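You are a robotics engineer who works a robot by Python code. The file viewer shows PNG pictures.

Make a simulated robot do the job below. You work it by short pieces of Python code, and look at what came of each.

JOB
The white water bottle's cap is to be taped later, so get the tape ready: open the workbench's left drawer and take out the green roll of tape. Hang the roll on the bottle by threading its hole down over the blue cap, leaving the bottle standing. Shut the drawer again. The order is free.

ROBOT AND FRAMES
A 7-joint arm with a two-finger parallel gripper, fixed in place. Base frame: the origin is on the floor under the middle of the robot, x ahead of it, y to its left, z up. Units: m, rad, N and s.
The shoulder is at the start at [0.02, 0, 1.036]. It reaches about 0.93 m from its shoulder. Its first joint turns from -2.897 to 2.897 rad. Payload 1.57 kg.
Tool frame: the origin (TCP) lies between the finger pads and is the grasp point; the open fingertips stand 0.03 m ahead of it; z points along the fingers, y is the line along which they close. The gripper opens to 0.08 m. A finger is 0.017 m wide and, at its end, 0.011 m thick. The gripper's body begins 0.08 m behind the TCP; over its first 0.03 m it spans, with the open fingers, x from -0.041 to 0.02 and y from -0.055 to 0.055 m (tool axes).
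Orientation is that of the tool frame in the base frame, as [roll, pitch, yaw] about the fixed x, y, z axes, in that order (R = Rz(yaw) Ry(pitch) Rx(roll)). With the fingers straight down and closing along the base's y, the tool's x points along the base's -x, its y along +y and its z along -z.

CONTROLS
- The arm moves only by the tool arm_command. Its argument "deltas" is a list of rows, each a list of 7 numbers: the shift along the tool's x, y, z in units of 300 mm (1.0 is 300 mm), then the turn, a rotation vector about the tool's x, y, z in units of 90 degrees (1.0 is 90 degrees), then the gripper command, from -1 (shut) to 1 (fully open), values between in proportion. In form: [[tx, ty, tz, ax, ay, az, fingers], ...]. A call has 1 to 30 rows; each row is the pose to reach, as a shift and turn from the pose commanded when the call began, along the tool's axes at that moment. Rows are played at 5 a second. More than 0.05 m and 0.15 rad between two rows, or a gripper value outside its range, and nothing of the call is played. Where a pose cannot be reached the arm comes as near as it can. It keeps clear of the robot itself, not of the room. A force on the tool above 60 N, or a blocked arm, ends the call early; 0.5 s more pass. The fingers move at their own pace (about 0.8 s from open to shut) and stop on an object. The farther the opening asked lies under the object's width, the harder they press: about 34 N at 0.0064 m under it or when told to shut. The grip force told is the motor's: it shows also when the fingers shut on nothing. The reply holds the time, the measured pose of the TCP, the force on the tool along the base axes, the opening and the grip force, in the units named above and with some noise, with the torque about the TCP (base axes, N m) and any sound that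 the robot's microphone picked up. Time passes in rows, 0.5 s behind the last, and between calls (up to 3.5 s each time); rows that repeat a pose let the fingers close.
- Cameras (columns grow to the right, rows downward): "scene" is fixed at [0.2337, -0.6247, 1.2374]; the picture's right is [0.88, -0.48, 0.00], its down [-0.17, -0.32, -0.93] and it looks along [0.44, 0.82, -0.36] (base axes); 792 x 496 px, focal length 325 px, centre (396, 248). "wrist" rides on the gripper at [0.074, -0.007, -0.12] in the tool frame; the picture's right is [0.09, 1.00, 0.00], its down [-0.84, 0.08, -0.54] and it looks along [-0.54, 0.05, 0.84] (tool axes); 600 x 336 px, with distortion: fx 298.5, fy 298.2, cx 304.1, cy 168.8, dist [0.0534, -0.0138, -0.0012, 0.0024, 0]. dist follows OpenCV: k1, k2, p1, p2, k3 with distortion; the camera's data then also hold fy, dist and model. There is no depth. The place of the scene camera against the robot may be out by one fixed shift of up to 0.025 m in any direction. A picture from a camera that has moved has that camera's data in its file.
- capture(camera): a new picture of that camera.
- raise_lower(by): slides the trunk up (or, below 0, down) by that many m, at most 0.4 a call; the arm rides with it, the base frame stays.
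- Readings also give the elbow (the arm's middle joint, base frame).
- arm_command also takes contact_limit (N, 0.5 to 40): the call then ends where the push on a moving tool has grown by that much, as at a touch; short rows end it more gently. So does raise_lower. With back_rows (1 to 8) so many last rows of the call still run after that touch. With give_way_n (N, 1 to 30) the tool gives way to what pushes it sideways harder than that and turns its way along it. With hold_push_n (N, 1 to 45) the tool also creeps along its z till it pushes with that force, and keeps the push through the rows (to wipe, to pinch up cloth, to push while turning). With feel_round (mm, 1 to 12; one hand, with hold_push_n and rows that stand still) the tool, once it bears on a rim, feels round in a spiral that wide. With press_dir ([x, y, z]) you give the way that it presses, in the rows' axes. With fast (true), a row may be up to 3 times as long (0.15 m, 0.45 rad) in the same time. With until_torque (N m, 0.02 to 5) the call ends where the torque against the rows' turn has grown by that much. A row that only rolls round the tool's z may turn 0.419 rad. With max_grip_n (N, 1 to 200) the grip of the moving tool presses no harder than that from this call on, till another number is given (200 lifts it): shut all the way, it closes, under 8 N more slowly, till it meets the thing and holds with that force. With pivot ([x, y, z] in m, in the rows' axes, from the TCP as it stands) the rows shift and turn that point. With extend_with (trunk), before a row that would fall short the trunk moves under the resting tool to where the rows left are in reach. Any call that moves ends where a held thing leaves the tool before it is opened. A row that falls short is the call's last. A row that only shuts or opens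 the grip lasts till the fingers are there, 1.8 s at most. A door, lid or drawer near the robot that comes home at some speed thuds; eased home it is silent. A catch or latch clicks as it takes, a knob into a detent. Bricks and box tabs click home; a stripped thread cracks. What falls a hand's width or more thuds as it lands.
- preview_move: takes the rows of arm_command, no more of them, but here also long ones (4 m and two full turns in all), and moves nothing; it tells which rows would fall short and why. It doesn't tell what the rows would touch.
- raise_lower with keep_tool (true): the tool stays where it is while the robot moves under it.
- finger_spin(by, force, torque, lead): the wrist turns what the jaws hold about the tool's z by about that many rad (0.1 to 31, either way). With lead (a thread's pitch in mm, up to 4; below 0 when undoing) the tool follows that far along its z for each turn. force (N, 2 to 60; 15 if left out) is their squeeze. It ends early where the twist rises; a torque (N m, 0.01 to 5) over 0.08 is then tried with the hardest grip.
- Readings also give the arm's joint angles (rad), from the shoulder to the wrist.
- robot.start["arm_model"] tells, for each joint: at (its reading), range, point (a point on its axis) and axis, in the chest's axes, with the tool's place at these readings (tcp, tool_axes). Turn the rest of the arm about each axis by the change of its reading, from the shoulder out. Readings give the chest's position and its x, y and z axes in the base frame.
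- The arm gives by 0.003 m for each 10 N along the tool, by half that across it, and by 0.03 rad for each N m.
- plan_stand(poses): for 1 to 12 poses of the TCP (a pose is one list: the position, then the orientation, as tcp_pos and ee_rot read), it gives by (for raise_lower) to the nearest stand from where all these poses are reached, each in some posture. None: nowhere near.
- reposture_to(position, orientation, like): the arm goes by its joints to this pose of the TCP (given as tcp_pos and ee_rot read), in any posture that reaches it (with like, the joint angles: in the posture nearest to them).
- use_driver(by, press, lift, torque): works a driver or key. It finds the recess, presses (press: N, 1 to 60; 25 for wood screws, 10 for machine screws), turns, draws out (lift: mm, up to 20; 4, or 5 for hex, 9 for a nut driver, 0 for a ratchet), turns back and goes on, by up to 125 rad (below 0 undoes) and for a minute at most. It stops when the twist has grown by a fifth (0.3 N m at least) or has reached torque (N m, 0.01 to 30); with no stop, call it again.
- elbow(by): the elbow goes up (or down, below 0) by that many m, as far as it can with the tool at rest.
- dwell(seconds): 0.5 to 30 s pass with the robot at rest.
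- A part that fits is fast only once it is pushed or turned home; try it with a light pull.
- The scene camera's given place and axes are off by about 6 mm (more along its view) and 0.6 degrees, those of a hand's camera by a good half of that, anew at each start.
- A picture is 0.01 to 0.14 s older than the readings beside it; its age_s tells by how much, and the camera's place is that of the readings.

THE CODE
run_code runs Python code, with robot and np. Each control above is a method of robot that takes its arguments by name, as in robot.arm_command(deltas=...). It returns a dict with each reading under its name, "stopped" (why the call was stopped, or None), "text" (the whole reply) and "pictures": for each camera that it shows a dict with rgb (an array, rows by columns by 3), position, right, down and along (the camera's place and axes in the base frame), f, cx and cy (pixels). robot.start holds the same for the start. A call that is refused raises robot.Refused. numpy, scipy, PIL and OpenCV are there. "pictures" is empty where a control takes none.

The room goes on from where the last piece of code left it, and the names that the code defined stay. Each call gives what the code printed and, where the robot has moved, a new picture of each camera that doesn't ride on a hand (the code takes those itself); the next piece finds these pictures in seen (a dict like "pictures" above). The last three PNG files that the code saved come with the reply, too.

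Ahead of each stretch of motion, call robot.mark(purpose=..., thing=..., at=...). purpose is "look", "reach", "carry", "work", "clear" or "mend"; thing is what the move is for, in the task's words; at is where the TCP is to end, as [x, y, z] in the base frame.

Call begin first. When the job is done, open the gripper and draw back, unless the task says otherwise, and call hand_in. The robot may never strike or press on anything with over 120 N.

Request:
begin()

```text
The code runs in /workdir/runs/start0.
clock: 0.0
tcp_pos: [0.4312, -0.1662, 1.2199]
ee_rot: [-3.142, 0.0, 3.14]
contact_force: [-0.2, 0.0, 0.4]
ft_torque: [0.02, 0.03, 0.01]
opening: 0.0801
finger_force: 0.0
joint angles: [0.192, 0.211, -0.243, 1.279, 0.051, 1.656, -0.426]
elbow: [0.1242, -0.03, 1.382]
trunk travel left (down, up): [-0.216, 0.264]
chest position: [-0.0005, 0.0, 1.0348]
chest axes: [[1.0, -0.0002, 0.0], [0.0002, 1.0, 0.0], [0.0, 0.0, 1.0]]
at 0 s; pictures: scene
```

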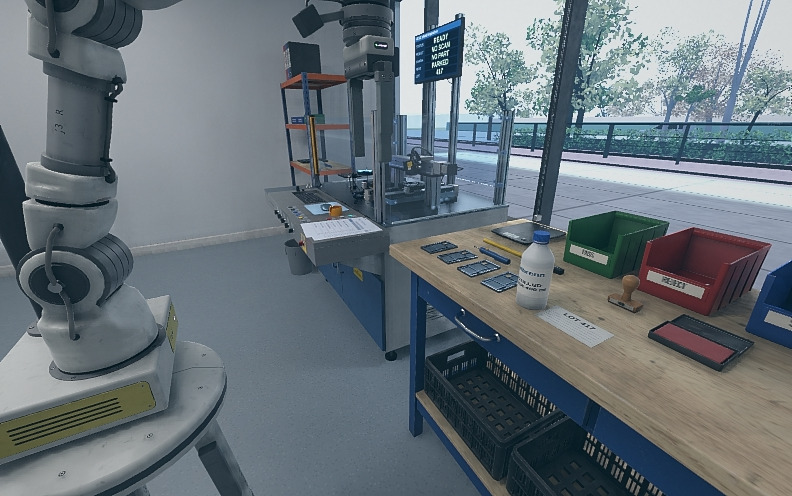

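```python
from PIL import Image
import cv2
print(robot.start.keys())
print(robot.start['arm_model'])
s=robot.capture(camera='scene'); w=robot.capture(camera='wrist')
S=s['pictures']['scene']; W=w['pictures']['wrist']
for P in (S,W): print({k:v for k,v in P.items() if k!='rgb'})
Image.fromarray(S['rgb']).resize((1584,992),Image.LANCZOS).save('s.png')
Image.fromarray(W['rgb']).resize((1200,672),Image.LANCZOS).save('w.png')
Image.fromarray(S['rgb'][200:450,380:640]).resize((1300,1250),Image.LANCZOS).save('sc.png')
```

```text
dict_keys(['stopped', 'text', 'clock', 'tcp_pos', 'ee_rot', 'contact_force', 'ft_torque', 'opening', 'finger_force', 'joint angles', 'elbow', 'trunk travel left (down, up)', 'chest position', 'chest axes', 'pictures', 'arm_model'])
{'at': [0.19268, 0.21118, -0.2433, 1.27985, 0.05079, 1.65632, -0.42603], 'range': [[-2.86234, 2.86234], [-1.46608, 2.05949], [-2.56563, 2.56563], [0.03491, 2.56563], [-2.86234, 2.86234], [-2.00713, 2.00713], [-3.00197, 3.00197]], 'point': [[0.02, 0.0, -0.14], [0.02, 0.0, 0.0], [0.0422, -0.0043, 0.1056], [0.1244, -0.0288, 0.345], [0.2211, -0.0708, 0.3884], [0.4309, -0.1661, 0.4081], [0.4309, -0.1661, 0.3381]], 'axis': [[0.0, 0.0, -1.0], [0.1914, 0.9815, 0.0], [0.2058, -0.0401, 0.9778], [0.417, 0.9075, -0.0505], [0.9071, -0.4121, 0.0855], [0.4136, 0.9105, 0.0], [0.0, 0.0, -1.0]], 'slides': [False, False, False, False, False, False, False], 'tcp': [0.4309, -0.1661, 0.1831], 'tool_axes': [[-1.0, 0.0003, 0.0], [0.0003, 1.0, 0.0], [0.0, 0.0, -1.0]]}
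{'position': array([ 0.2337, -0.6247,  1.2374]), 'right': array([ 0.8795, -0.476 ,  0.    ]), 'down': array([-0.1721, -0.318 , -0.9323]), 'along': array([ 0.4438,  0.82  , -0.3616]), 'f': 325.1, 'cx': 396.0, 'cy': 248.0, 'age_s': 0.033}
{'position': array([ 0.3572, -0.1733,  1.3418]), 'right': array([-9.190e-02,  9.958e-01, -3.000e-04]), 'down': array([0.837 , 0.0775, 0.5415]), 'along': array([ 0.5393,  0.0495, -0.8407]), 'f': 298.5, 'cx': 304.1, 'cy': 168.8, 'fy': 298.2, 'dist': array([ 0.0534, -0.0138, -0.0012,  0.0024,  0.    ]), 'model': 'radial', 'age_s': 0.02}
at 0 s; pictures: s.png, w.png, sc.png
```

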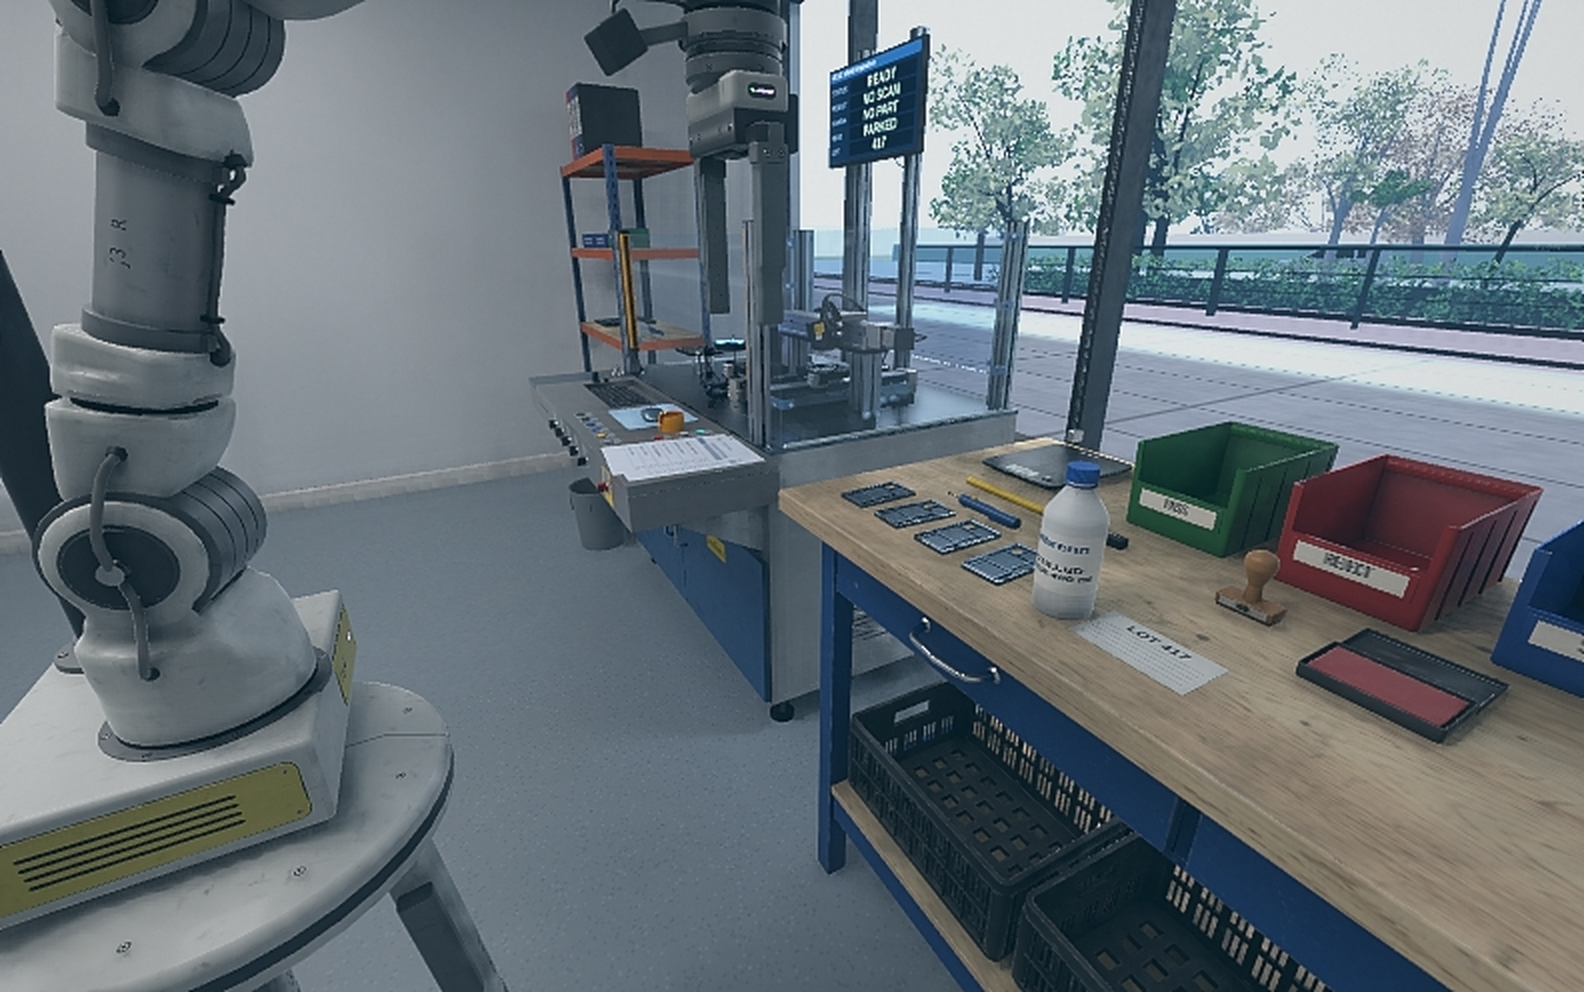

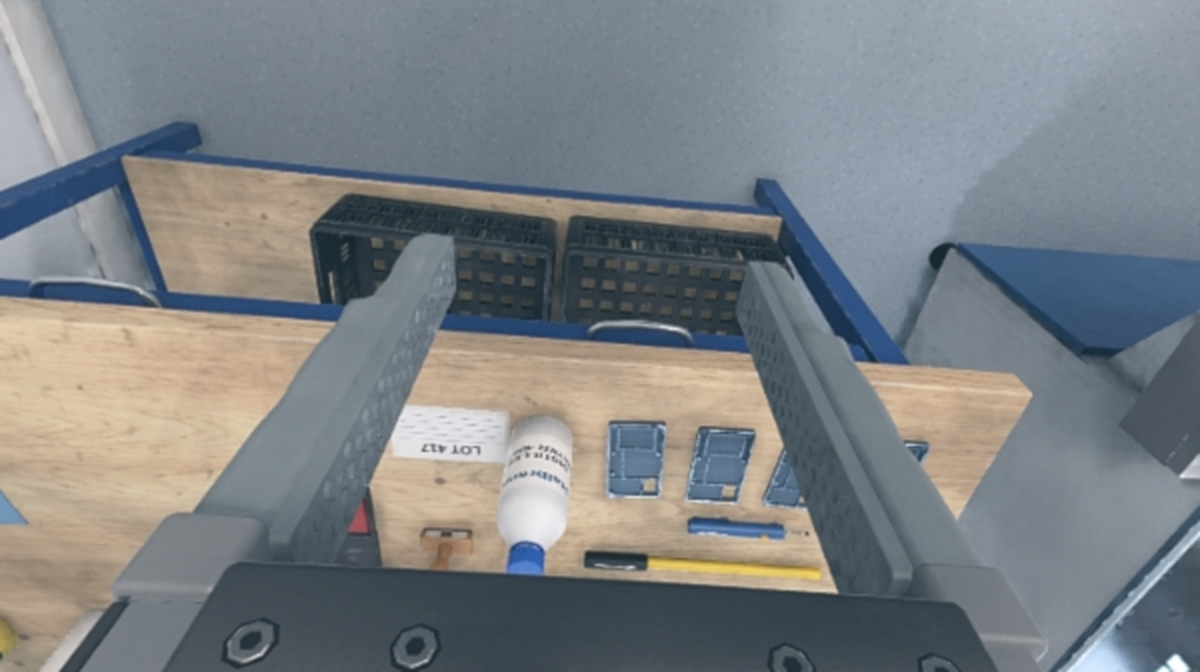

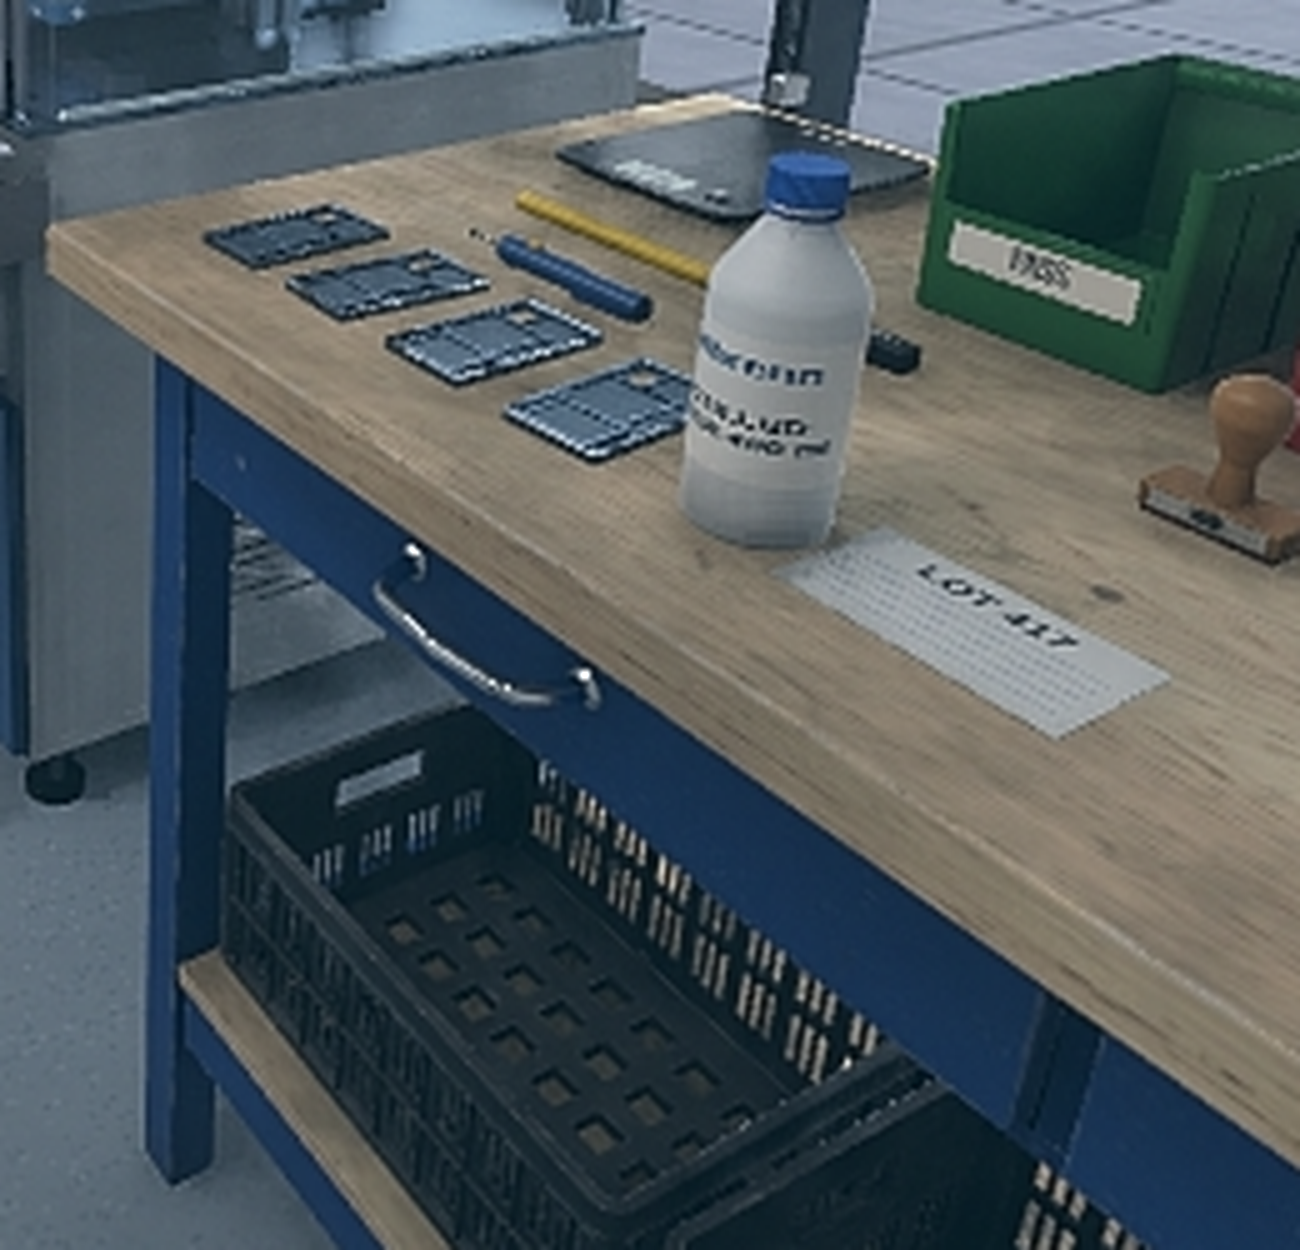

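```python
from scipy.spatial.transform import Rotation as Rot
def ray(P,u,v):
    if 'dist' in P:
        K=np.array([[P['f'],0,P['cx']],[0,P['fy'],P['cy']],[0,0,1]])
        x,y=cv2.undistortPoints(np.array([[[u,v]]],float),K,np.array(P['dist'],float))[0,0]
    else: x,y=(u-P['cx'])/P['f'],(v-P['cy'])/P['f']
    d=x*np.array(P['right'])+y*np.array(P['down'])+np.array(P['along'])
    return np.array(P['position'],float),d/np.linalg.norm(d)
def proj(P,X):
    X=np.atleast_2d(X)-np.array(P['position'])
    c=np.stack([X@np.array(P['right']),X@np.array(P['down']),X@np.array(P['along'])],1)
    K=np.array([[P['f'],0,P['cx']],[0,P.get('fy',P['f']),P['cy']],[0,0,1]])
    return cv2.projectPoints(c,np.zeros(3),np.zeros(3),K,np.array(P.get('dist',np.zeros(5)),float))[0][:,0]
def tri(*rs):
    A=np.zeros((3,3));b=np.zeros(3)
    for o,d in rs:
        M=np.eye(3)-np.outer(d,d);A+=M;b+=M@o
    X=np.linalg.solve(A,b)
    return X.round(4),[round(float(np.linalg.norm(np.cross(X-o,d))),4) for o,d in rs]
def onpl(P,u,v,z,ax=2):
    o,d=ray(P,u,v);return (o+d*(z-o[ax])/d[ax]).round(4)
def crop(P,x0,y0,x1,y1,k,name,grid=20):
    im=np.array(Image.fromarray(P['rgb'][y0:y1,x0:x1]).resize(((x1-x0)*k,(y1-y0)*k),Image.BICUBIC))
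    for x in range((x0//grid+1)*grid,x1,grid):
        X=int((x-x0+.5)*k);cv2.line(im,(X,0),(X,10),(255,0,0),1);cv2.putText(im,str(x),(X-12,22),0,.4,(255,0,0),1)
    for y in range((y0//grid+1)*grid,y1,grid):
        Y=int((y-y0+.5)*k);cv2.line(im,(0,Y),(10,Y),(255,0,0),1);cv2.putText(im,str(y),(12,Y+4),0,.4,(255,0,0),1)
    Image.fromarray(im).save(name)
def sc(x,y): return (380+(x+.5)/5-.5,200+(y+.5)/5-.5)
def wc(x,y): return ((x+.5)/2-.5,(y+.5)/2-.5)
for n,a,b in [('corner',(52,230),(1031,393)),('lot',(778,574),(509,412)),('lot2',(886,528),(507,462)),('pcb',(597,461),(610,422)),('pcbb',(503,412),(666,423)),('pcb2',(455,384),(698,427)),('pcb2b',(386,343),(755,430)),('yellow',(520,200),(820,574)),('handle mid',(445,655),(640,325)),('neck',(806,210),(527,550))]:
    print(n,tri(ray(S,*sc(*a)),ray(W,*wc(*b))))
crop(W,230,140,400,300,7,'w.png')
crop(S,440,295,520,355,14,'sc.png',10)
```

```text
corner (array([0.7043, 0.291 , 0.8463]), [0.0018, 0.0018])
lot (array([ 0.7758, -0.242 ,  0.8534]), [0.0025, 0.0025])
lot2 (array([ 0.8441, -0.2431,  0.8574]), [0.0018, 0.0018])
pcb (array([ 0.7784, -0.1343,  0.8551]), [0.0025, 0.0025])
pcbb (array([ 0.7731, -0.0747,  0.8561]), [0.0023, 0.0023])
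pcb2 (array([ 0.7723, -0.0402,  0.8579]), [0.001, 0.001])
pcb2b (array([0.7742, 0.0215, 0.8555]), [0.0023, 0.0023])
yellow (array([0.9927, 0.1513, 0.8629]), [0.0007, 0.0007])
handle mid (array([ 0.7215, -0.104 ,  0.7447]), [0.0026, 0.0026])
neck (array([ 0.8046, -0.2051,  1.0017]), [0.0022, 0.0022])
at 0 s; pictures: w.png, sc.png
```

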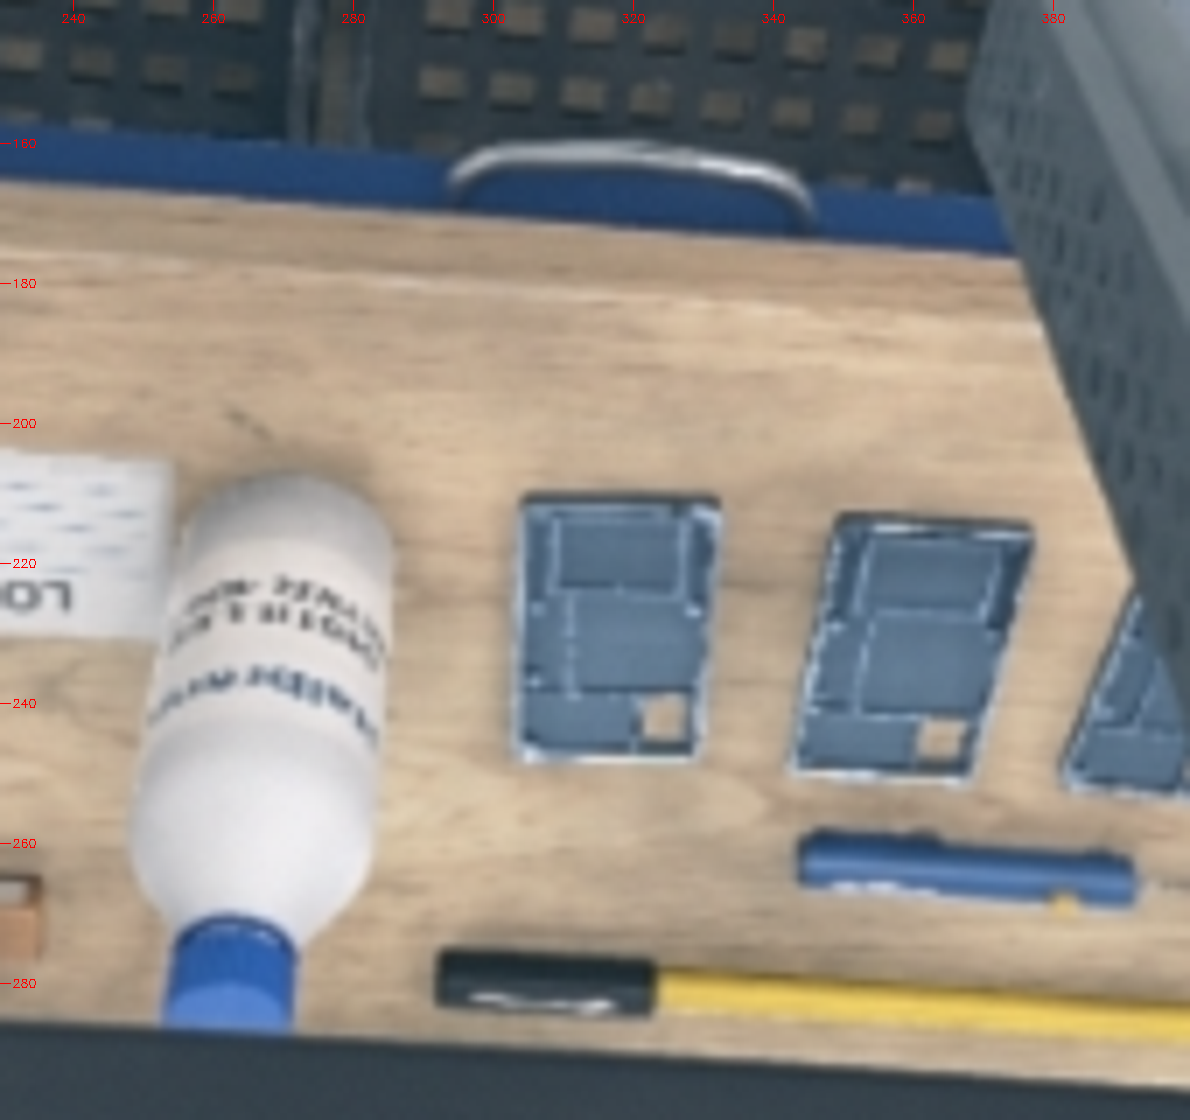

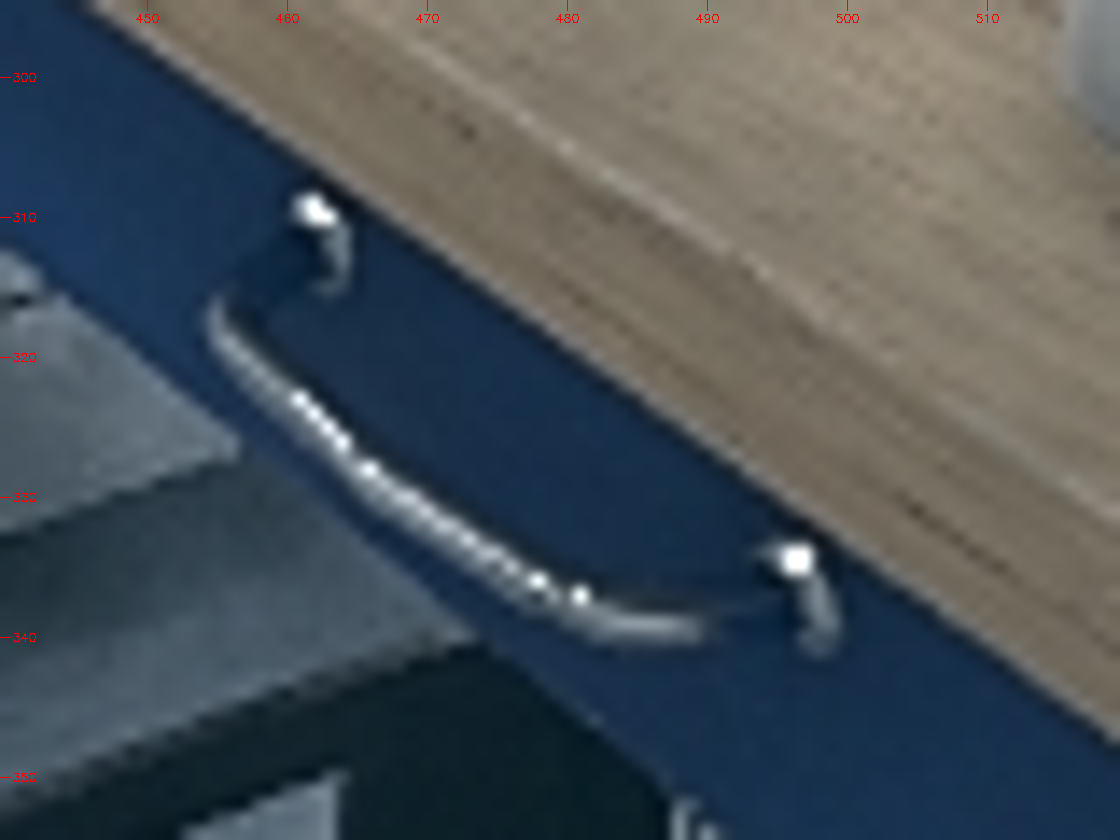

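```python
print('edge w',[onpl(W,*p,0.853) for p in [(232,175.5),(378,186),(515,196),(10,160)]])
print('edge s',[onpl(S,*p,0.853) for p in [sc(52,230),(480,305),(500,319),sc(1290,1050)]])
for p in [(466,328),(468,329.5),(470,331),(472,332.5)]:
    print(p,tri(ray(S,*p),ray(W,320.5,161.7)))
for z in (0.745,0.755,0.765):
    print(z,onpl(S,462,312,z),onpl(S,496.5,337.5,z),onpl(W,294.5,168,z),onpl(W,345.5,172,z),onpl(W,320.5,161.7,z))
# lower edge of top, lower edge of drawer: intersect as lines along y
def xz(a,b):
    (o1,d1),(o2,d2)=a,b
    t=np.linalg.solve(np.array([[d1[0],-d2[0]],[d1[2],-d2[2]]]),(o2-o1)[[0,2]])
    return (o1+t[0]*d1).round(4),(o2+t[1]*d2).round(4)
print('top edge',xz(ray(S,480,305),ray(W,320,181.5)))
print('under edge',xz(ray(S,480,320),ray(W,320,171.5)))
print('drawer low',xz(ray(S,456.5,325.5),ray(W,360,166.5)))
print('handle',xz(ray(S,469,330.3),ray(W,320.5,161.7)))
print('cap',tri(ray(S,*sc(808,165)),ray(W,262,286)))
print('drawer ends',onpl(S,*sc(1040,1000),0.745,0),onpl(S,*sc(195,480),0.745,0))
```

```text
edge w [array([ 0.6996, -0.2848,  0.853 ]), array([0.6982, 0.0074, 0.853 ]), array([0.6971, 0.284 , 0.853 ]), array([ 0.7025, -0.6903,  0.853 ])]
edge s [array([0.6984, 0.276 , 0.853 ]), array([ 0.7029, -0.1552,  0.853 ]), array([ 0.7013, -0.2178,  0.853 ]), array([ 0.7052, -0.4811,  0.853 ])]
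(466, 328) (array([ 0.7129, -0.1036,  0.7553]), [0.0021, 0.0021])
(468, 329.5) (array([ 0.7189, -0.1031,  0.7478]), [0.0035, 0.0035])
(470, 331) (array([ 0.725 , -0.1026,  0.7403]), [0.0049, 0.0049])
(472, 332.5) (array([ 0.7311, -0.1022,  0.7327]), [0.0063, 0.0063])
0.745 [ 0.7652 -0.0279  0.745 ] [ 0.766  -0.1585  0.745 ] [ 0.7399 -0.1611  0.745 ] [ 0.74   -0.0388  0.745 ] [ 0.7168 -0.1018  0.745 ]
0.755 [ 0.7544 -0.04    0.755 ] [ 0.7551 -0.168   0.755 ] [ 0.7335 -0.1613  0.755 ] [ 0.7336 -0.0411  0.755 ] [ 0.7108 -0.103   0.755 ]
0.765 [ 0.7437 -0.0521  0.765 ] [ 0.7443 -0.1775  0.765 ] [ 0.7271 -0.1615  0.765 ] [ 0.7272 -0.0433  0.765 ] [ 0.7048 -0.1042  0.765 ]
top edge (array([ 0.6914, -0.1667,  0.8624]), array([ 0.6914, -0.1113,  0.8624]))
under edge (array([ 0.6911, -0.1719,  0.8268]), array([ 0.6911, -0.1097,  0.8268]))
drawer low (array([ 0.7386, -0.0403,  0.717 ]), array([7.386e-01, 3.000e-04, 7.170e-01]))
handle (array([ 0.7026, -0.1284,  0.7686]), array([ 0.7026, -0.1046,  0.7686]))
cap (array([ 0.8041, -0.204 ,  1.0225]), [0.0005, 0.0005])
drawer ends [ 0.745  -0.3979  0.7757] [0.745  0.1644 0.7065]
at 0 s; pictures: none, as the robot has not moved
```

```python
from scipy.spatial.transform import Slerp
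def RM(e): return Rot.from_euler('xyz',e).as_matrix()
def EU(R): return Rot.from_matrix(R).as_euler('xyz')
def frame(z,x):
    z=np.array(z,float);z/=np.linalg.norm(z);x=np.array(x,float);x=x-z*(x@z);x/=np.linalg.norm(x)
    return np.stack([x,np.cross(z,x),z],1)
def G(o): return float(np.clip(o/0.04-1,-1,1))
cmd={'p':np.array(robot.start['tcp_pos'],float),'R':RM(robot.start['ee_rot']),'o':0.08}
def rows_of(poses,c=None):
    c=c or cmd
    return [list(map(float,c['R'].T@(p-c['p'])/0.3))+list(map(float,Rot.from_matrix(c['R'].T@R).as_rotvec()/(np.pi/2)))+[G(o)] for p,R,o in poses]
def path(p1,R1=None,o1=None,via=(),step=0.04,ang=0.13,c=None,nmin=2,ease=0.6):
    c=c or cmd
    R1=c['R'] if R1 is None else R1; o1=c['o'] if o1 is None else o1
    cp=[c['p']]+[np.array(v,float) for v in via]+[np.array(p1,float)]
    def bez(t):
        q=list(cp)
        while len(q)>1:q=[a*(1-t)+b*t for a,b in zip(q,q[1:])]
        return q[0]
    sl=Slerp([0,1],Rot.from_matrix([c['R'],R1]))
    A=np.linalg.norm(Rot.from_matrix(c['R'].T@R1).as_rotvec())
    for n in range(nmin,31):
        u=np.linspace(0,1,n+1);t=np.clip((1-ease)*u+ease*(3*u*u-2*u**3),0,1)
        P=np.array([bez(x) for x in t])
        if np.linalg.norm(np.diff(P,axis=0),axis=1).max()<=step and np.diff(t).max()*A<=ang:break
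    return [(P[i],sl(t[i]).as_matrix(),c['o']+(o1-c['o'])*t[i]) for i in range(1,n+1)]
def play(poses,**kw):
    global last
    last=robot.arm_command(deltas=rows_of(poses),**kw)
    p,R,o=poses[-1]
    if last['stopped'] or 'give_way_n' in kw or np.linalg.norm(np.array(last['tcp_pos'])-p)>0.006:
        p,R=np.array(last['tcp_pos']),RM(last['ee_rot']);print('** cmd reset to measured')
    cmd.update(p=np.array(p),R=R,o=o)
    print(last['text']);return last
def Rh(a,s=1):
    a=np.radians(a);return frame([np.cos(a),0,-np.sin(a)],[0,s,0])
def Rd(t,yaw=0):
    t=np.radians(t);return Rot.from_euler('z',yaw,degrees=True).as_matrix()@frame([np.sin(t),0,-np.cos(t)],[-1,0,0])
def PO(p,R): return list(map(float,p))+list(map(float,EU(R)))
for a in (20,30,40):
  for sg in (1,-1):
    print(a,sg,robot.plan_stand(poses=[PO([x,-0.104,0.772],Rh(a,sg)) for x in (0.695,0.6,0.5,0.42)])['text'])
    print('   ',robot.preview_move(deltas=rows_of([(np.array([0.6,-0.104,0.83]),Rh(a,sg),.04)]+[(np.array([x,-0.104,0.772]),Rh(a,sg),.04) for x in (0.695,0.6,0.5,0.45,0.42,0.38)]))['text'])
for t in (0,20,30,40,50):
    print(t,robot.plan_stand(poses=[PO([0.80,-0.204,z],Rd(t,-14)) for z in (1.0,1.08)])['text'])
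```

```text
20 1 by: 0.0
    would fall short: row 7 (row 7: joint 4 at its end (1 is at the shoulder); short by 0.011 m and 0.0 rad; no clear posture reaches the last pose from here; it does with the tool turned by [0.07, 0.192, 0.175] rad about the base axes; with extend_with the robot looks for a place from which the rows are in reach)
20 -1 by: 0.0
    would fall short: row 7 (row 7: joint 4, 6 at its end (1 is at the shoulder); short by 0.011 m and 0.0 rad; no clear posture reaches the last pose from here; it does with the tool turned by [0.07, 0.192, 0.175] rad about the base axes; with extend_with the robot looks for a place from which the rows are in reach)
30 1 by: 0.0
    would fall short: row 7 (row 7: joint 4 at its end (1 is at the shoulder); short by 0.028 m and 0.0 rad; the last pose is in reach with the trunk moved by 0.05 m; with extend_with the robot looks for a place from which the rows are in reach)
30 -1 by: 0.0
    would fall short: row 7 (row 7: joint 4 at its end (1 is at the shoulder); short by 0.028 m and 0.0 rad; the last pose is in reach with the trunk moved by 0.05 m; with extend_with the robot looks for a place from which the rows are in reach)
40 1 by: 0.0
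    would fall short: row 7 (row 7: joint 4 at its end (1 is at the shoulder); short by 0.027 m and 0.0 rad; the last pose is in reach with the trunk moved by 0.05 m; with extend_with the robot looks for a place from which the rows are in reach)
40 -1 by: 0.0
    would fall short: row 7 (row 7: joint 4 at its end (1 is at the shoulder); short by 0.027 m and 0.0 rad; the last pose is in reach with the trunk moved by 0.05 m; with extend_with the robot looks for a place from which the rows are in reach)
0 by: None
20 by: None
30 by: None
40 by: 0.2
50 by: 0.1
at 0 s; pictures: scene
```

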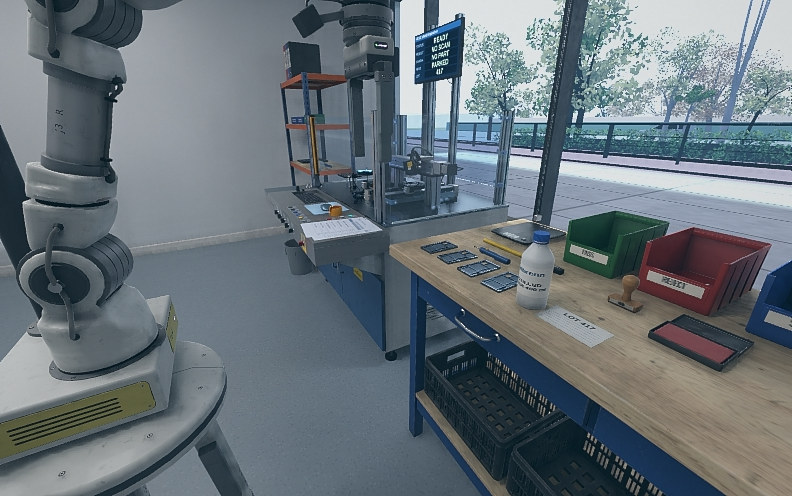

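```python
RH=Rh(30,1)
H=np.array([0.703,-0.104,0.768])
pre=H-0.095*RH[:,2]
robot.mark(purpose='reach',thing="left drawer's handle",at=list(map(float,H-0.008*RH[:,2])))
ps=path(pre,RH,0.036,via=[pre-0.08*RH[:,2]+[0,0,0.05]])
print(len(ps),robot.preview_move(deltas=rows_of(ps))['text'])
play(ps)
W1=robot.capture(camera='wrist')['pictures']['wrist']
crop(W1,0,0,600,336,2,'w.png',50)
```

```text
19 every row is in reach
clock: 4.2
tcp_pos: [0.6199, -0.1038, 0.8146]
ee_rot: [2.093, 0.003, 1.569]
contact_force: [-0.5, 0.3, -0.1]
ft_torque: [-0.01, -0.01, 0.0]
opening: 0.0369
finger_force: 0.0
joint angles: [0.255, 0.859, 0.005, 2.016, 2.841, 0.791, -1.489]
elbow: [0.3089, -0.0743, 1.2466]
joints allow a turn about the tool's z of: [4.538, -2.967]
trunk travel left (down, up): [-0.216, 0.264]
chest position: [-0.0005, 0.0001, 1.0352]
chest axes: [[1.0, 0.0, 0.0], [0.0, 1.0, -0.0001], [0.0, 0.0001, 1.0]]
at 4 s; pictures: scene, w.png
```

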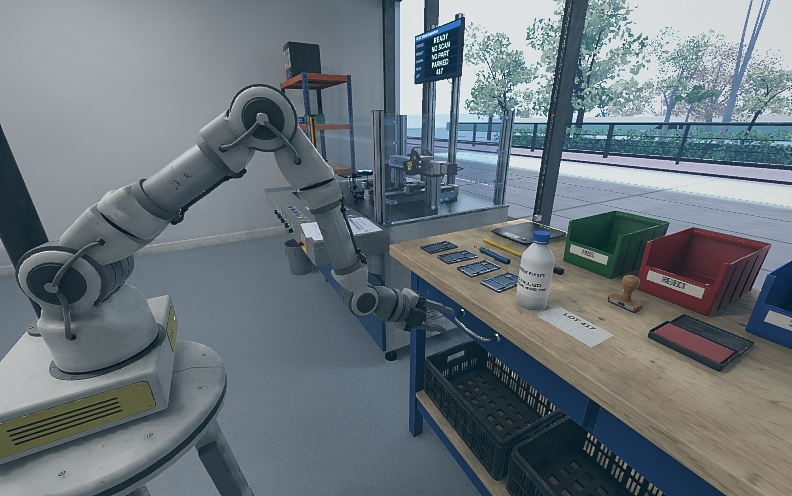

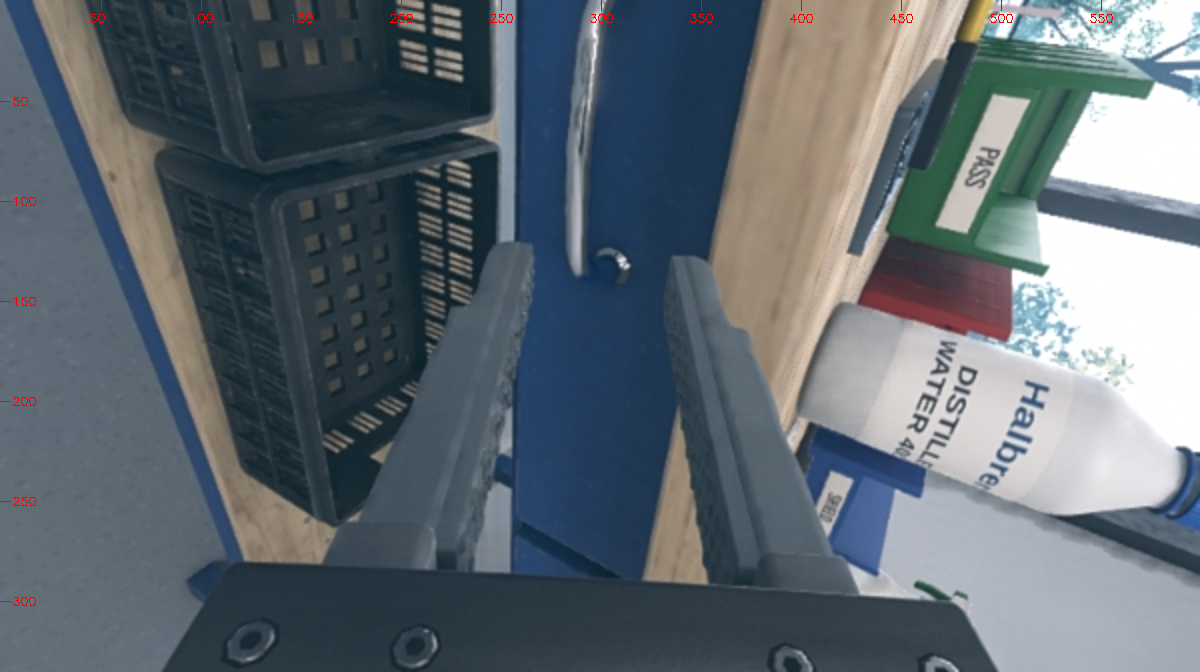

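```python
print(proj(W1,H))
for p in [(289,55),(288,70),(287.5,85)]:
    print('handle',xz(ray(W1,*p),ray(W,320.5,161.7)), xz(ray(W1,*p),ray(S,469,330.3))[0])
print('foot',tri(ray(W1,305.5,132.5),ray(S,496.5,337.5)))
print('drawer low',xz(ray(W1,258,100),ray(W,360,166.5)))
print('under edge',xz(ray(W1,361,100),ray(W,320,171.5)))
print('top edge',xz(ray(W1,420,100),ray(W,320,181.5)))
print('neck',tri(ray(W1,588,240),ray(S,*sc(806,212)),ray(W,263,275)))
print('pcb',tri(ray(W1,425,126),ray(W,304,210.5)))
```

```text
[[303.75844507  94.73946914]]
handle (array([ 0.7172, -0.0826,  0.7444]), array([ 0.7172, -0.1017,  0.7444])) [ 0.7422 -0.0891  0.729 ]
handle (array([ 0.7172, -0.0938,  0.7443]), array([ 0.7172, -0.1017,  0.7443])) [ 0.7423 -0.1017  0.7288]
handle (array([ 0.7168, -0.1054,  0.7449]), array([ 0.7168, -0.1017,  0.7449])) [ 0.7412 -0.1144  0.73  ]
foot (array([ 0.76  , -0.163 ,  0.7467]), [0.0029, 0.0029])
drawer low (array([ 0.7588, -0.1455,  0.6839]), array([0.7588, 0.0095, 0.6839]))
under edge (array([ 0.7004, -0.0957,  0.8125]), array([ 0.7004, -0.1079,  0.8125]))
top edge (array([ 0.7015, -0.0869,  0.8479]), array([ 0.7015, -0.1094,  0.8479]))
neck (array([ 0.8071, -0.204 ,  1.0004]), [0.0014, 0.0015, 0.0023])
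pcb (array([ 0.7811, -0.1334,  0.8488]), [0.0014, 0.0014])
at 4 s; pictures: none, as the robot has not moved
```

```python
H=np.array([0.717,-0.102,0.745])
g=H-0.012*RH[:,2]
robot.mark(purpose='reach',thing="left drawer's handle",at=list(map(float,g)))
play(path(g,RH,0.032,via=[H-0.075*RH[:,2]],step=0.018))
W2=robot.capture(camera='wrist')['pictures']['wrist']
print(proj(W2,H),proj(W2,g))
crop(W2,0,0,600,336,2,'w.png',50)
```

```text
clock: 6.3
tcp_pos: [0.705, -0.1036, 0.7505]
ee_rot: [2.093, 0.003, 1.569]
contact_force: [0.0, -0.3, 0.5]
ft_torque: [-0.01, 0.03, 0.0]
opening: 0.0341
finger_force: 0.0
joint angles: [0.223, 1.119, 0.026, 1.627, 2.862, 0.658, -1.478]
elbow: [0.3475, -0.0756, 1.1635]
joints allow a turn about the tool's z of: [4.538, -2.793]
trunk travel left (down, up): [-0.216, 0.264]
chest position: [-0.0005, 0.0, 1.0349]
chest axes: [[1.0, 0.0, 0.0], [0.0, 1.0, 0.0], [0.0, 0.0, 1.0]]
[[306.2884378  148.96899737]] [[306.47091411 161.3295954 ]]
at 6 s; pictures: scene, w.png
```

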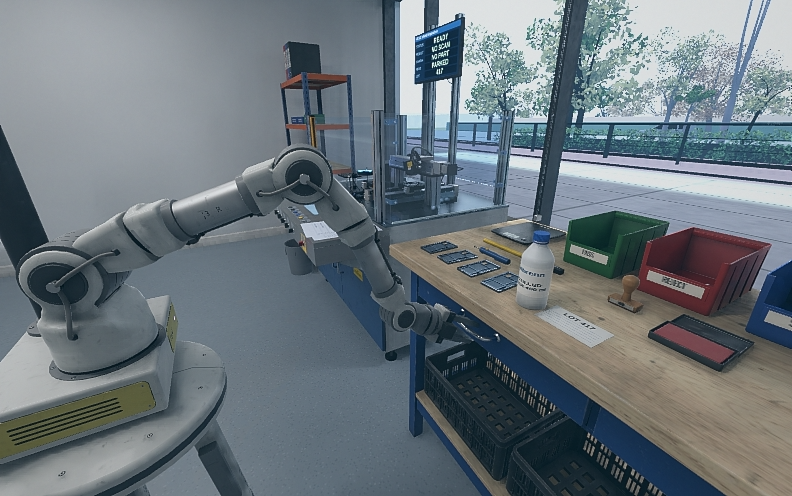

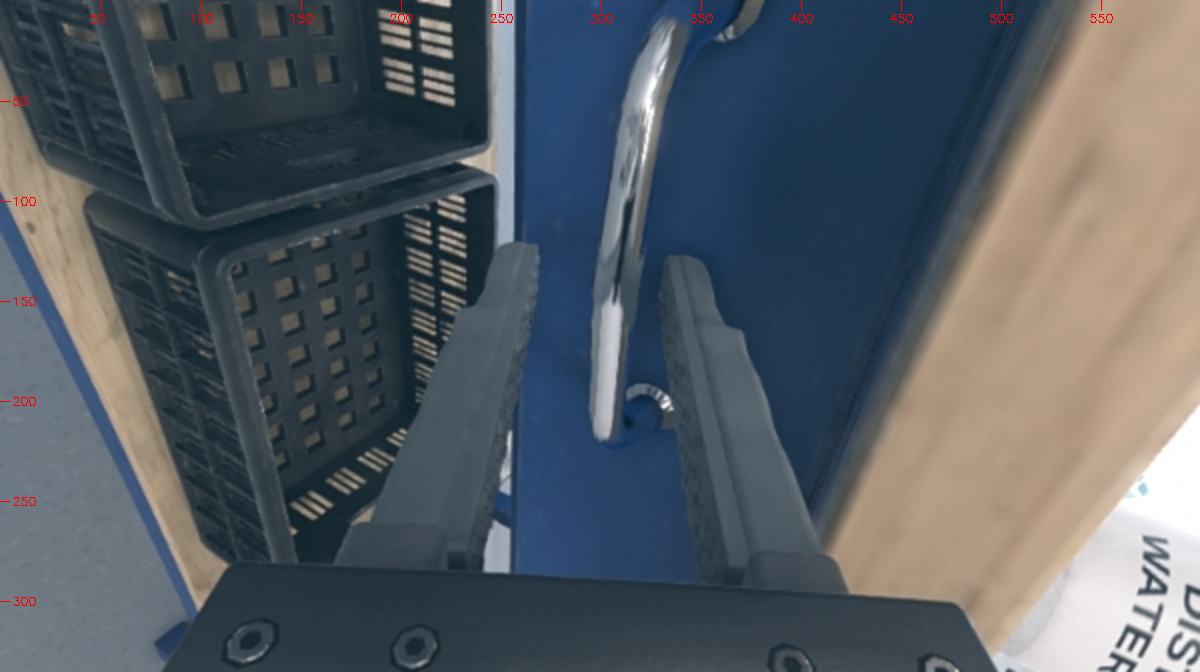

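```python
g2=g+0.003*RH[:,1]+0.002*RH[:,2]
play([(g2,RH,0.02),(g2,RH,0.0),(g2,RH,0.0)],max_grip_n=60)
```

```text
clock: 7.2
tcp_pos: [0.7095, -0.102, 0.752]
ee_rot: [2.091, 0.007, 1.571]
contact_force: [1.3, -0.6, 2.7]
mean force: [0.84, -0.51, 2.57]
ft_torque: [-0.14, -0.01, 0.08]
opening: 0.0113
finger_force: 33.8
joint angles: [0.22, 1.121, 0.024, 1.614, 2.862, 0.651, -1.477]
elbow: [0.3528, -0.0735, 1.1604]
joints allow a turn about the tool's z of: [4.538, -2.967]
trunk travel left (down, up): [-0.216, 0.264]
chest position: [-0.0006, 0.0, 1.0349]
chest axes: [[1.0, 0.0, 0.0002], [0.0, 1.0, 0.0], [-0.0002, 0.0, 1.0]]
at 7 s; pictures: scene
```

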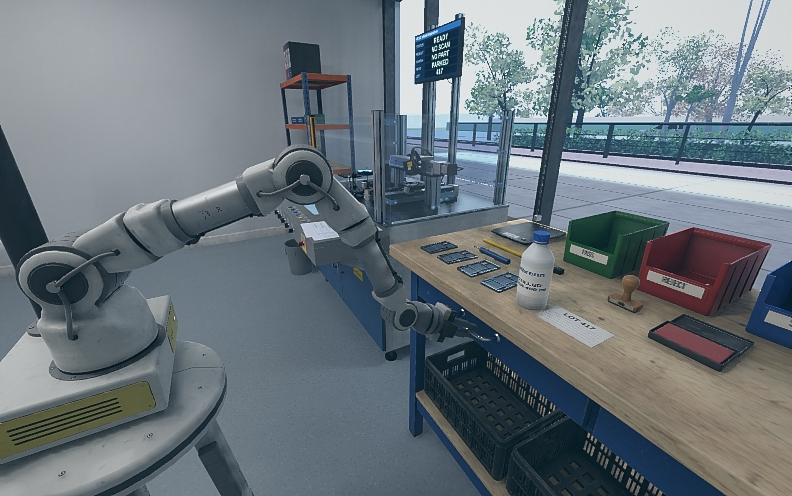

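```python
shut_pose=np.array(last['tcp_pos'])
t=g2+[-0.23,0,0]
robot.mark(purpose='work',thing='left drawer',at=list(map(float,t)))
play(path(t,step=0.018),give_way_n=10)
W3=robot.capture(camera='wrist')['pictures']['wrist']
crop(W3,0,0,600,336,2,'w.png',50)
S3=robot.capture(camera='scene')['pictures']['scene']
crop(S3,300,230,620,496,4,'sc.png',20)
```

```text
** cmd reset to measured
clock: 11.2
tcp_pos: [0.4804, -0.1022, 0.7515]
ee_rot: [2.086, 0.012, 1.571]
contact_force: [4.0, -0.3, 2.7]
ft_torque: [-0.16, -0.19, 0.08]
opening: 0.0113
finger_force: 34.1
joint angles: [0.267, 1.004, -0.094, 2.354, 2.817, 1.285, -1.574]
elbow: [0.3273, -0.0885, 1.2012]
joints allow a turn about the tool's z of: [5.411, -1.92]
trunk travel left (down, up): [-0.216, 0.264]
chest position: [-0.0005, 0.0, 1.0349]
chest axes: [[1.0, 0.0, -0.0001], [0.0, 1.0, 0.0], [0.0001, 0.0, 1.0]]
at 11 s; pictures: scene, w.png, sc.png
```

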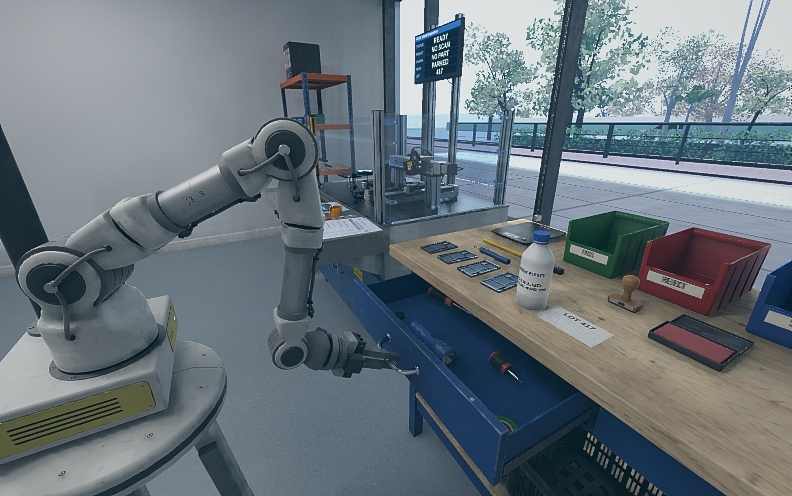

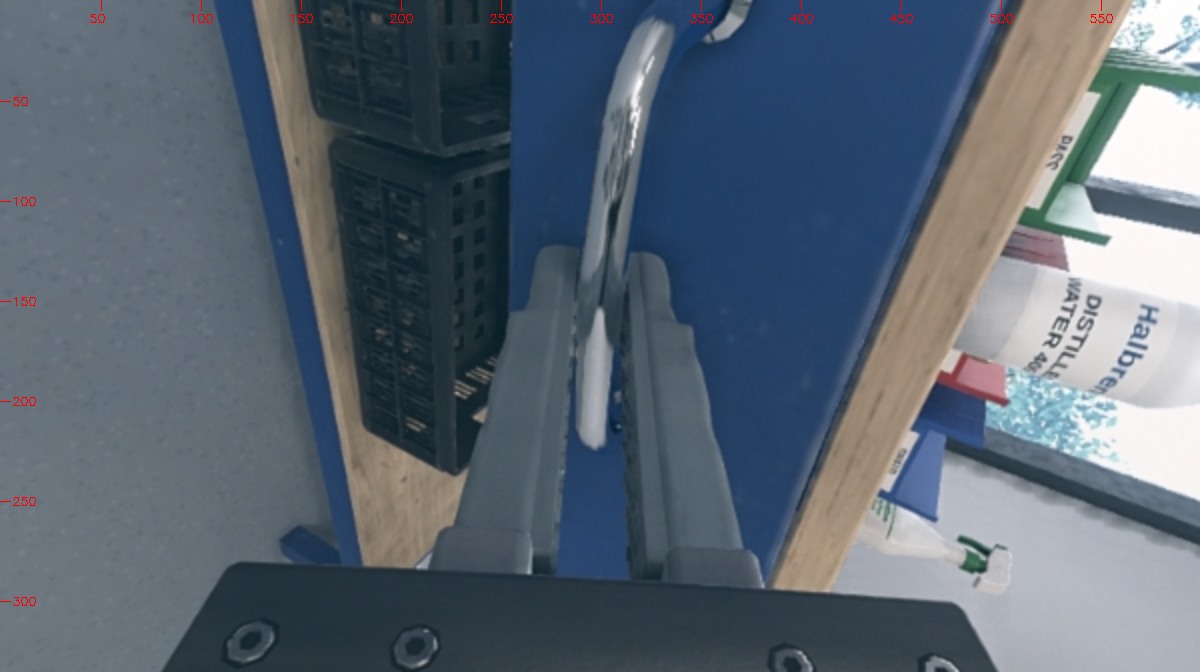

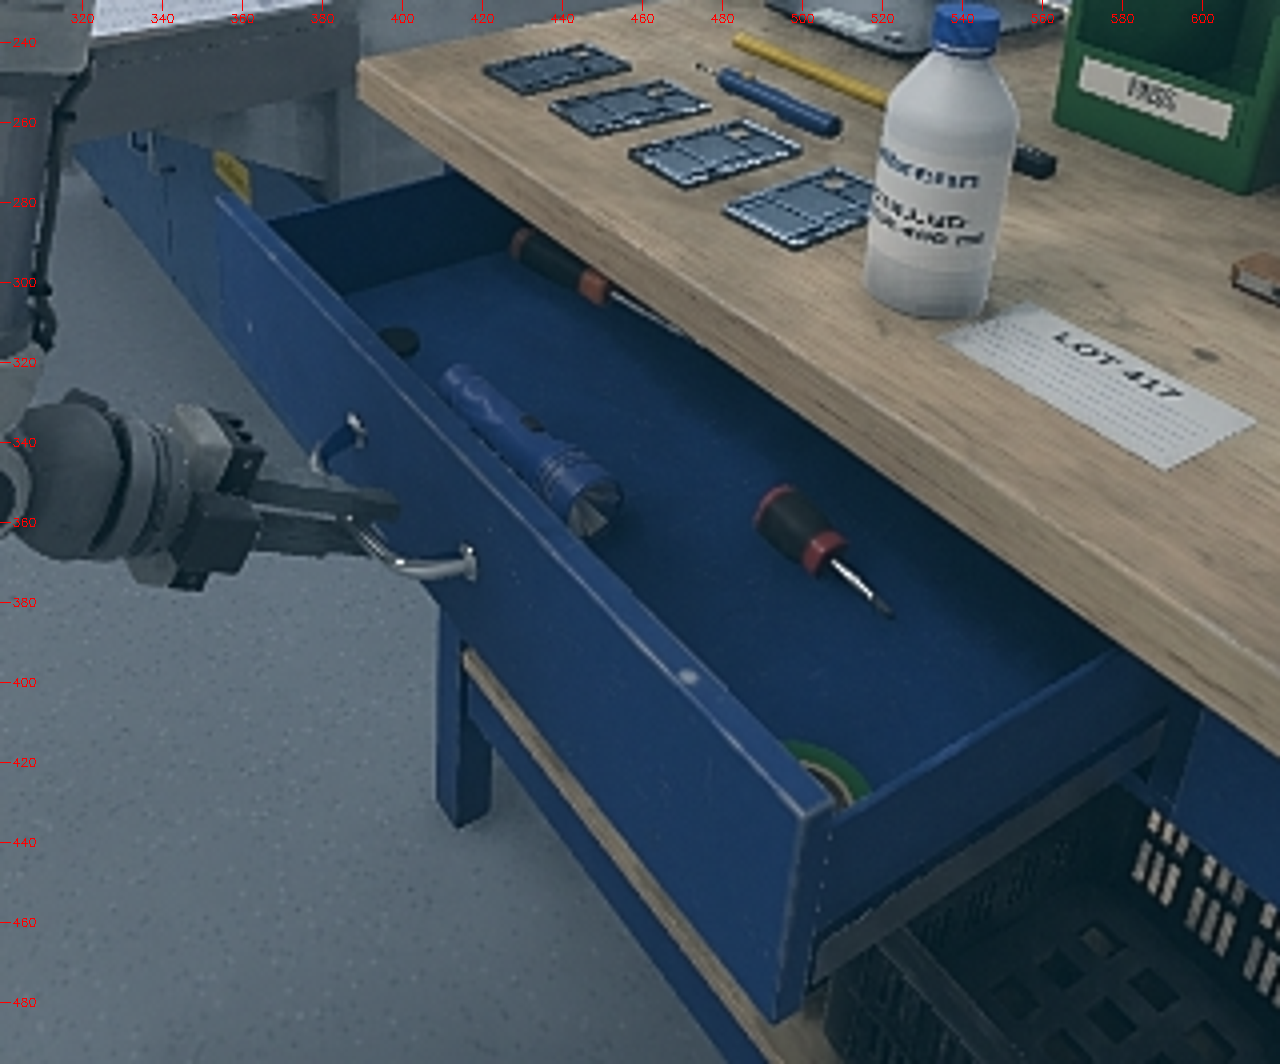

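```python
def c4(x,y): return (300+(x+.5)/4-.5,230+(y+.5)/4-.5)
print('tcp proj',proj(S3,np.array(last['tcp_pos'])), 'tips',proj(S3,np.array(last['tcp_pos'])+0.03*RH[:,2]+0.011*RH[:,1]))
for x in (0.528,):
    print('front corners',[onpl(S3,*c4(*p),x,0) for p in [(805,812),(775,1020),(218,195),(468,563),(357,430)]])
for z in (0.80,0.79):
    print(z,[onpl(S3,*c4(*p),z) for p in [(805,812),(830,800),(218,195),(840,815),(1115,652),(272,222),(450,173)]])
for z in (0.70,0.72,0.74):
    print(z,'tape',[onpl(S3,*c4(*p),z) for p in [(790,741),(840,757),(872,793),(805,760),(848,795)]],'floor',onpl(S3,*c4(350,293),z),'torch',onpl(S3,*c4(595,510),z),'sd',onpl(S3,*c4(890,615),z))
crop(S3,480,400,540,450,20,'sc.png',10)
```

```text
tcp proj [[381.54192968 359.33393151]] tips [[394.19533412 356.75969157]]
front corners [array([ 0.528 , -0.3977,  0.821 ]), array([ 0.528 , -0.3992,  0.7114]), array([0.528 , 0.1724, 0.8174]), array([ 0.528 , -0.1712,  0.7551]), array([ 0.528, -0.045,  0.756])]
0.8 [array([ 0.5428, -0.3862,  0.8   ]), array([ 0.555, -0.387,  0.8  ]), array([0.5402, 0.2054, 0.8   ]), array([ 0.5535, -0.3934,  0.8   ]), array([ 0.7186, -0.3929,  0.8   ]), array([0.5583, 0.1465, 0.8   ]), array([0.7128, 0.1553, 0.8   ])]
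0.79 [array([ 0.5499, -0.3808,  0.79  ]), array([ 0.5624, -0.3815,  0.79  ]), array([0.5472, 0.2244, 0.79  ]), array([ 0.5608, -0.3881,  0.79  ]), array([ 0.7297, -0.3876,  0.79  ]), array([0.5657, 0.1641, 0.79  ]), array([0.7238, 0.1732, 0.79  ])]
0.7 tape [array([ 0.6361, -0.2993,  0.7   ]), array([ 0.6506, -0.3177,  0.7   ]), array([ 0.6487, -0.3393,  0.7   ]), array([ 0.6344, -0.3109,  0.7   ]), array([ 0.638 , -0.3347,  0.7   ])] floor [0.6383 0.1823 0.7   ] torch [ 0.6541 -0.1175  0.7   ] sd [ 0.745  -0.2643  0.7   ]
0.72 tape [array([ 0.6211, -0.3114,  0.72  ]), array([ 0.6351, -0.3291,  0.72  ]), array([ 0.6333, -0.3499,  0.72  ]), array([ 0.6195, -0.3226,  0.72  ]), array([ 0.6229, -0.3455,  0.72  ])] floor [0.6233 0.1523 0.72  ] torch [ 0.6385 -0.1364  0.72  ] sd [ 0.7259 -0.2777  0.72  ]
0.74 tape [array([ 0.6061, -0.3235,  0.74  ]), array([ 0.6196, -0.3406,  0.74  ]), array([ 0.6178, -0.3605,  0.74  ]), array([ 0.6046, -0.3342,  0.74  ]), array([ 0.6079, -0.3563,  0.74  ])] floor [0.6082 0.1222 0.74  ] torch [ 0.6228 -0.1553  0.74  ] sd [ 0.7069 -0.2911  0.74  ]
at 11 s; pictures: sc.png
```

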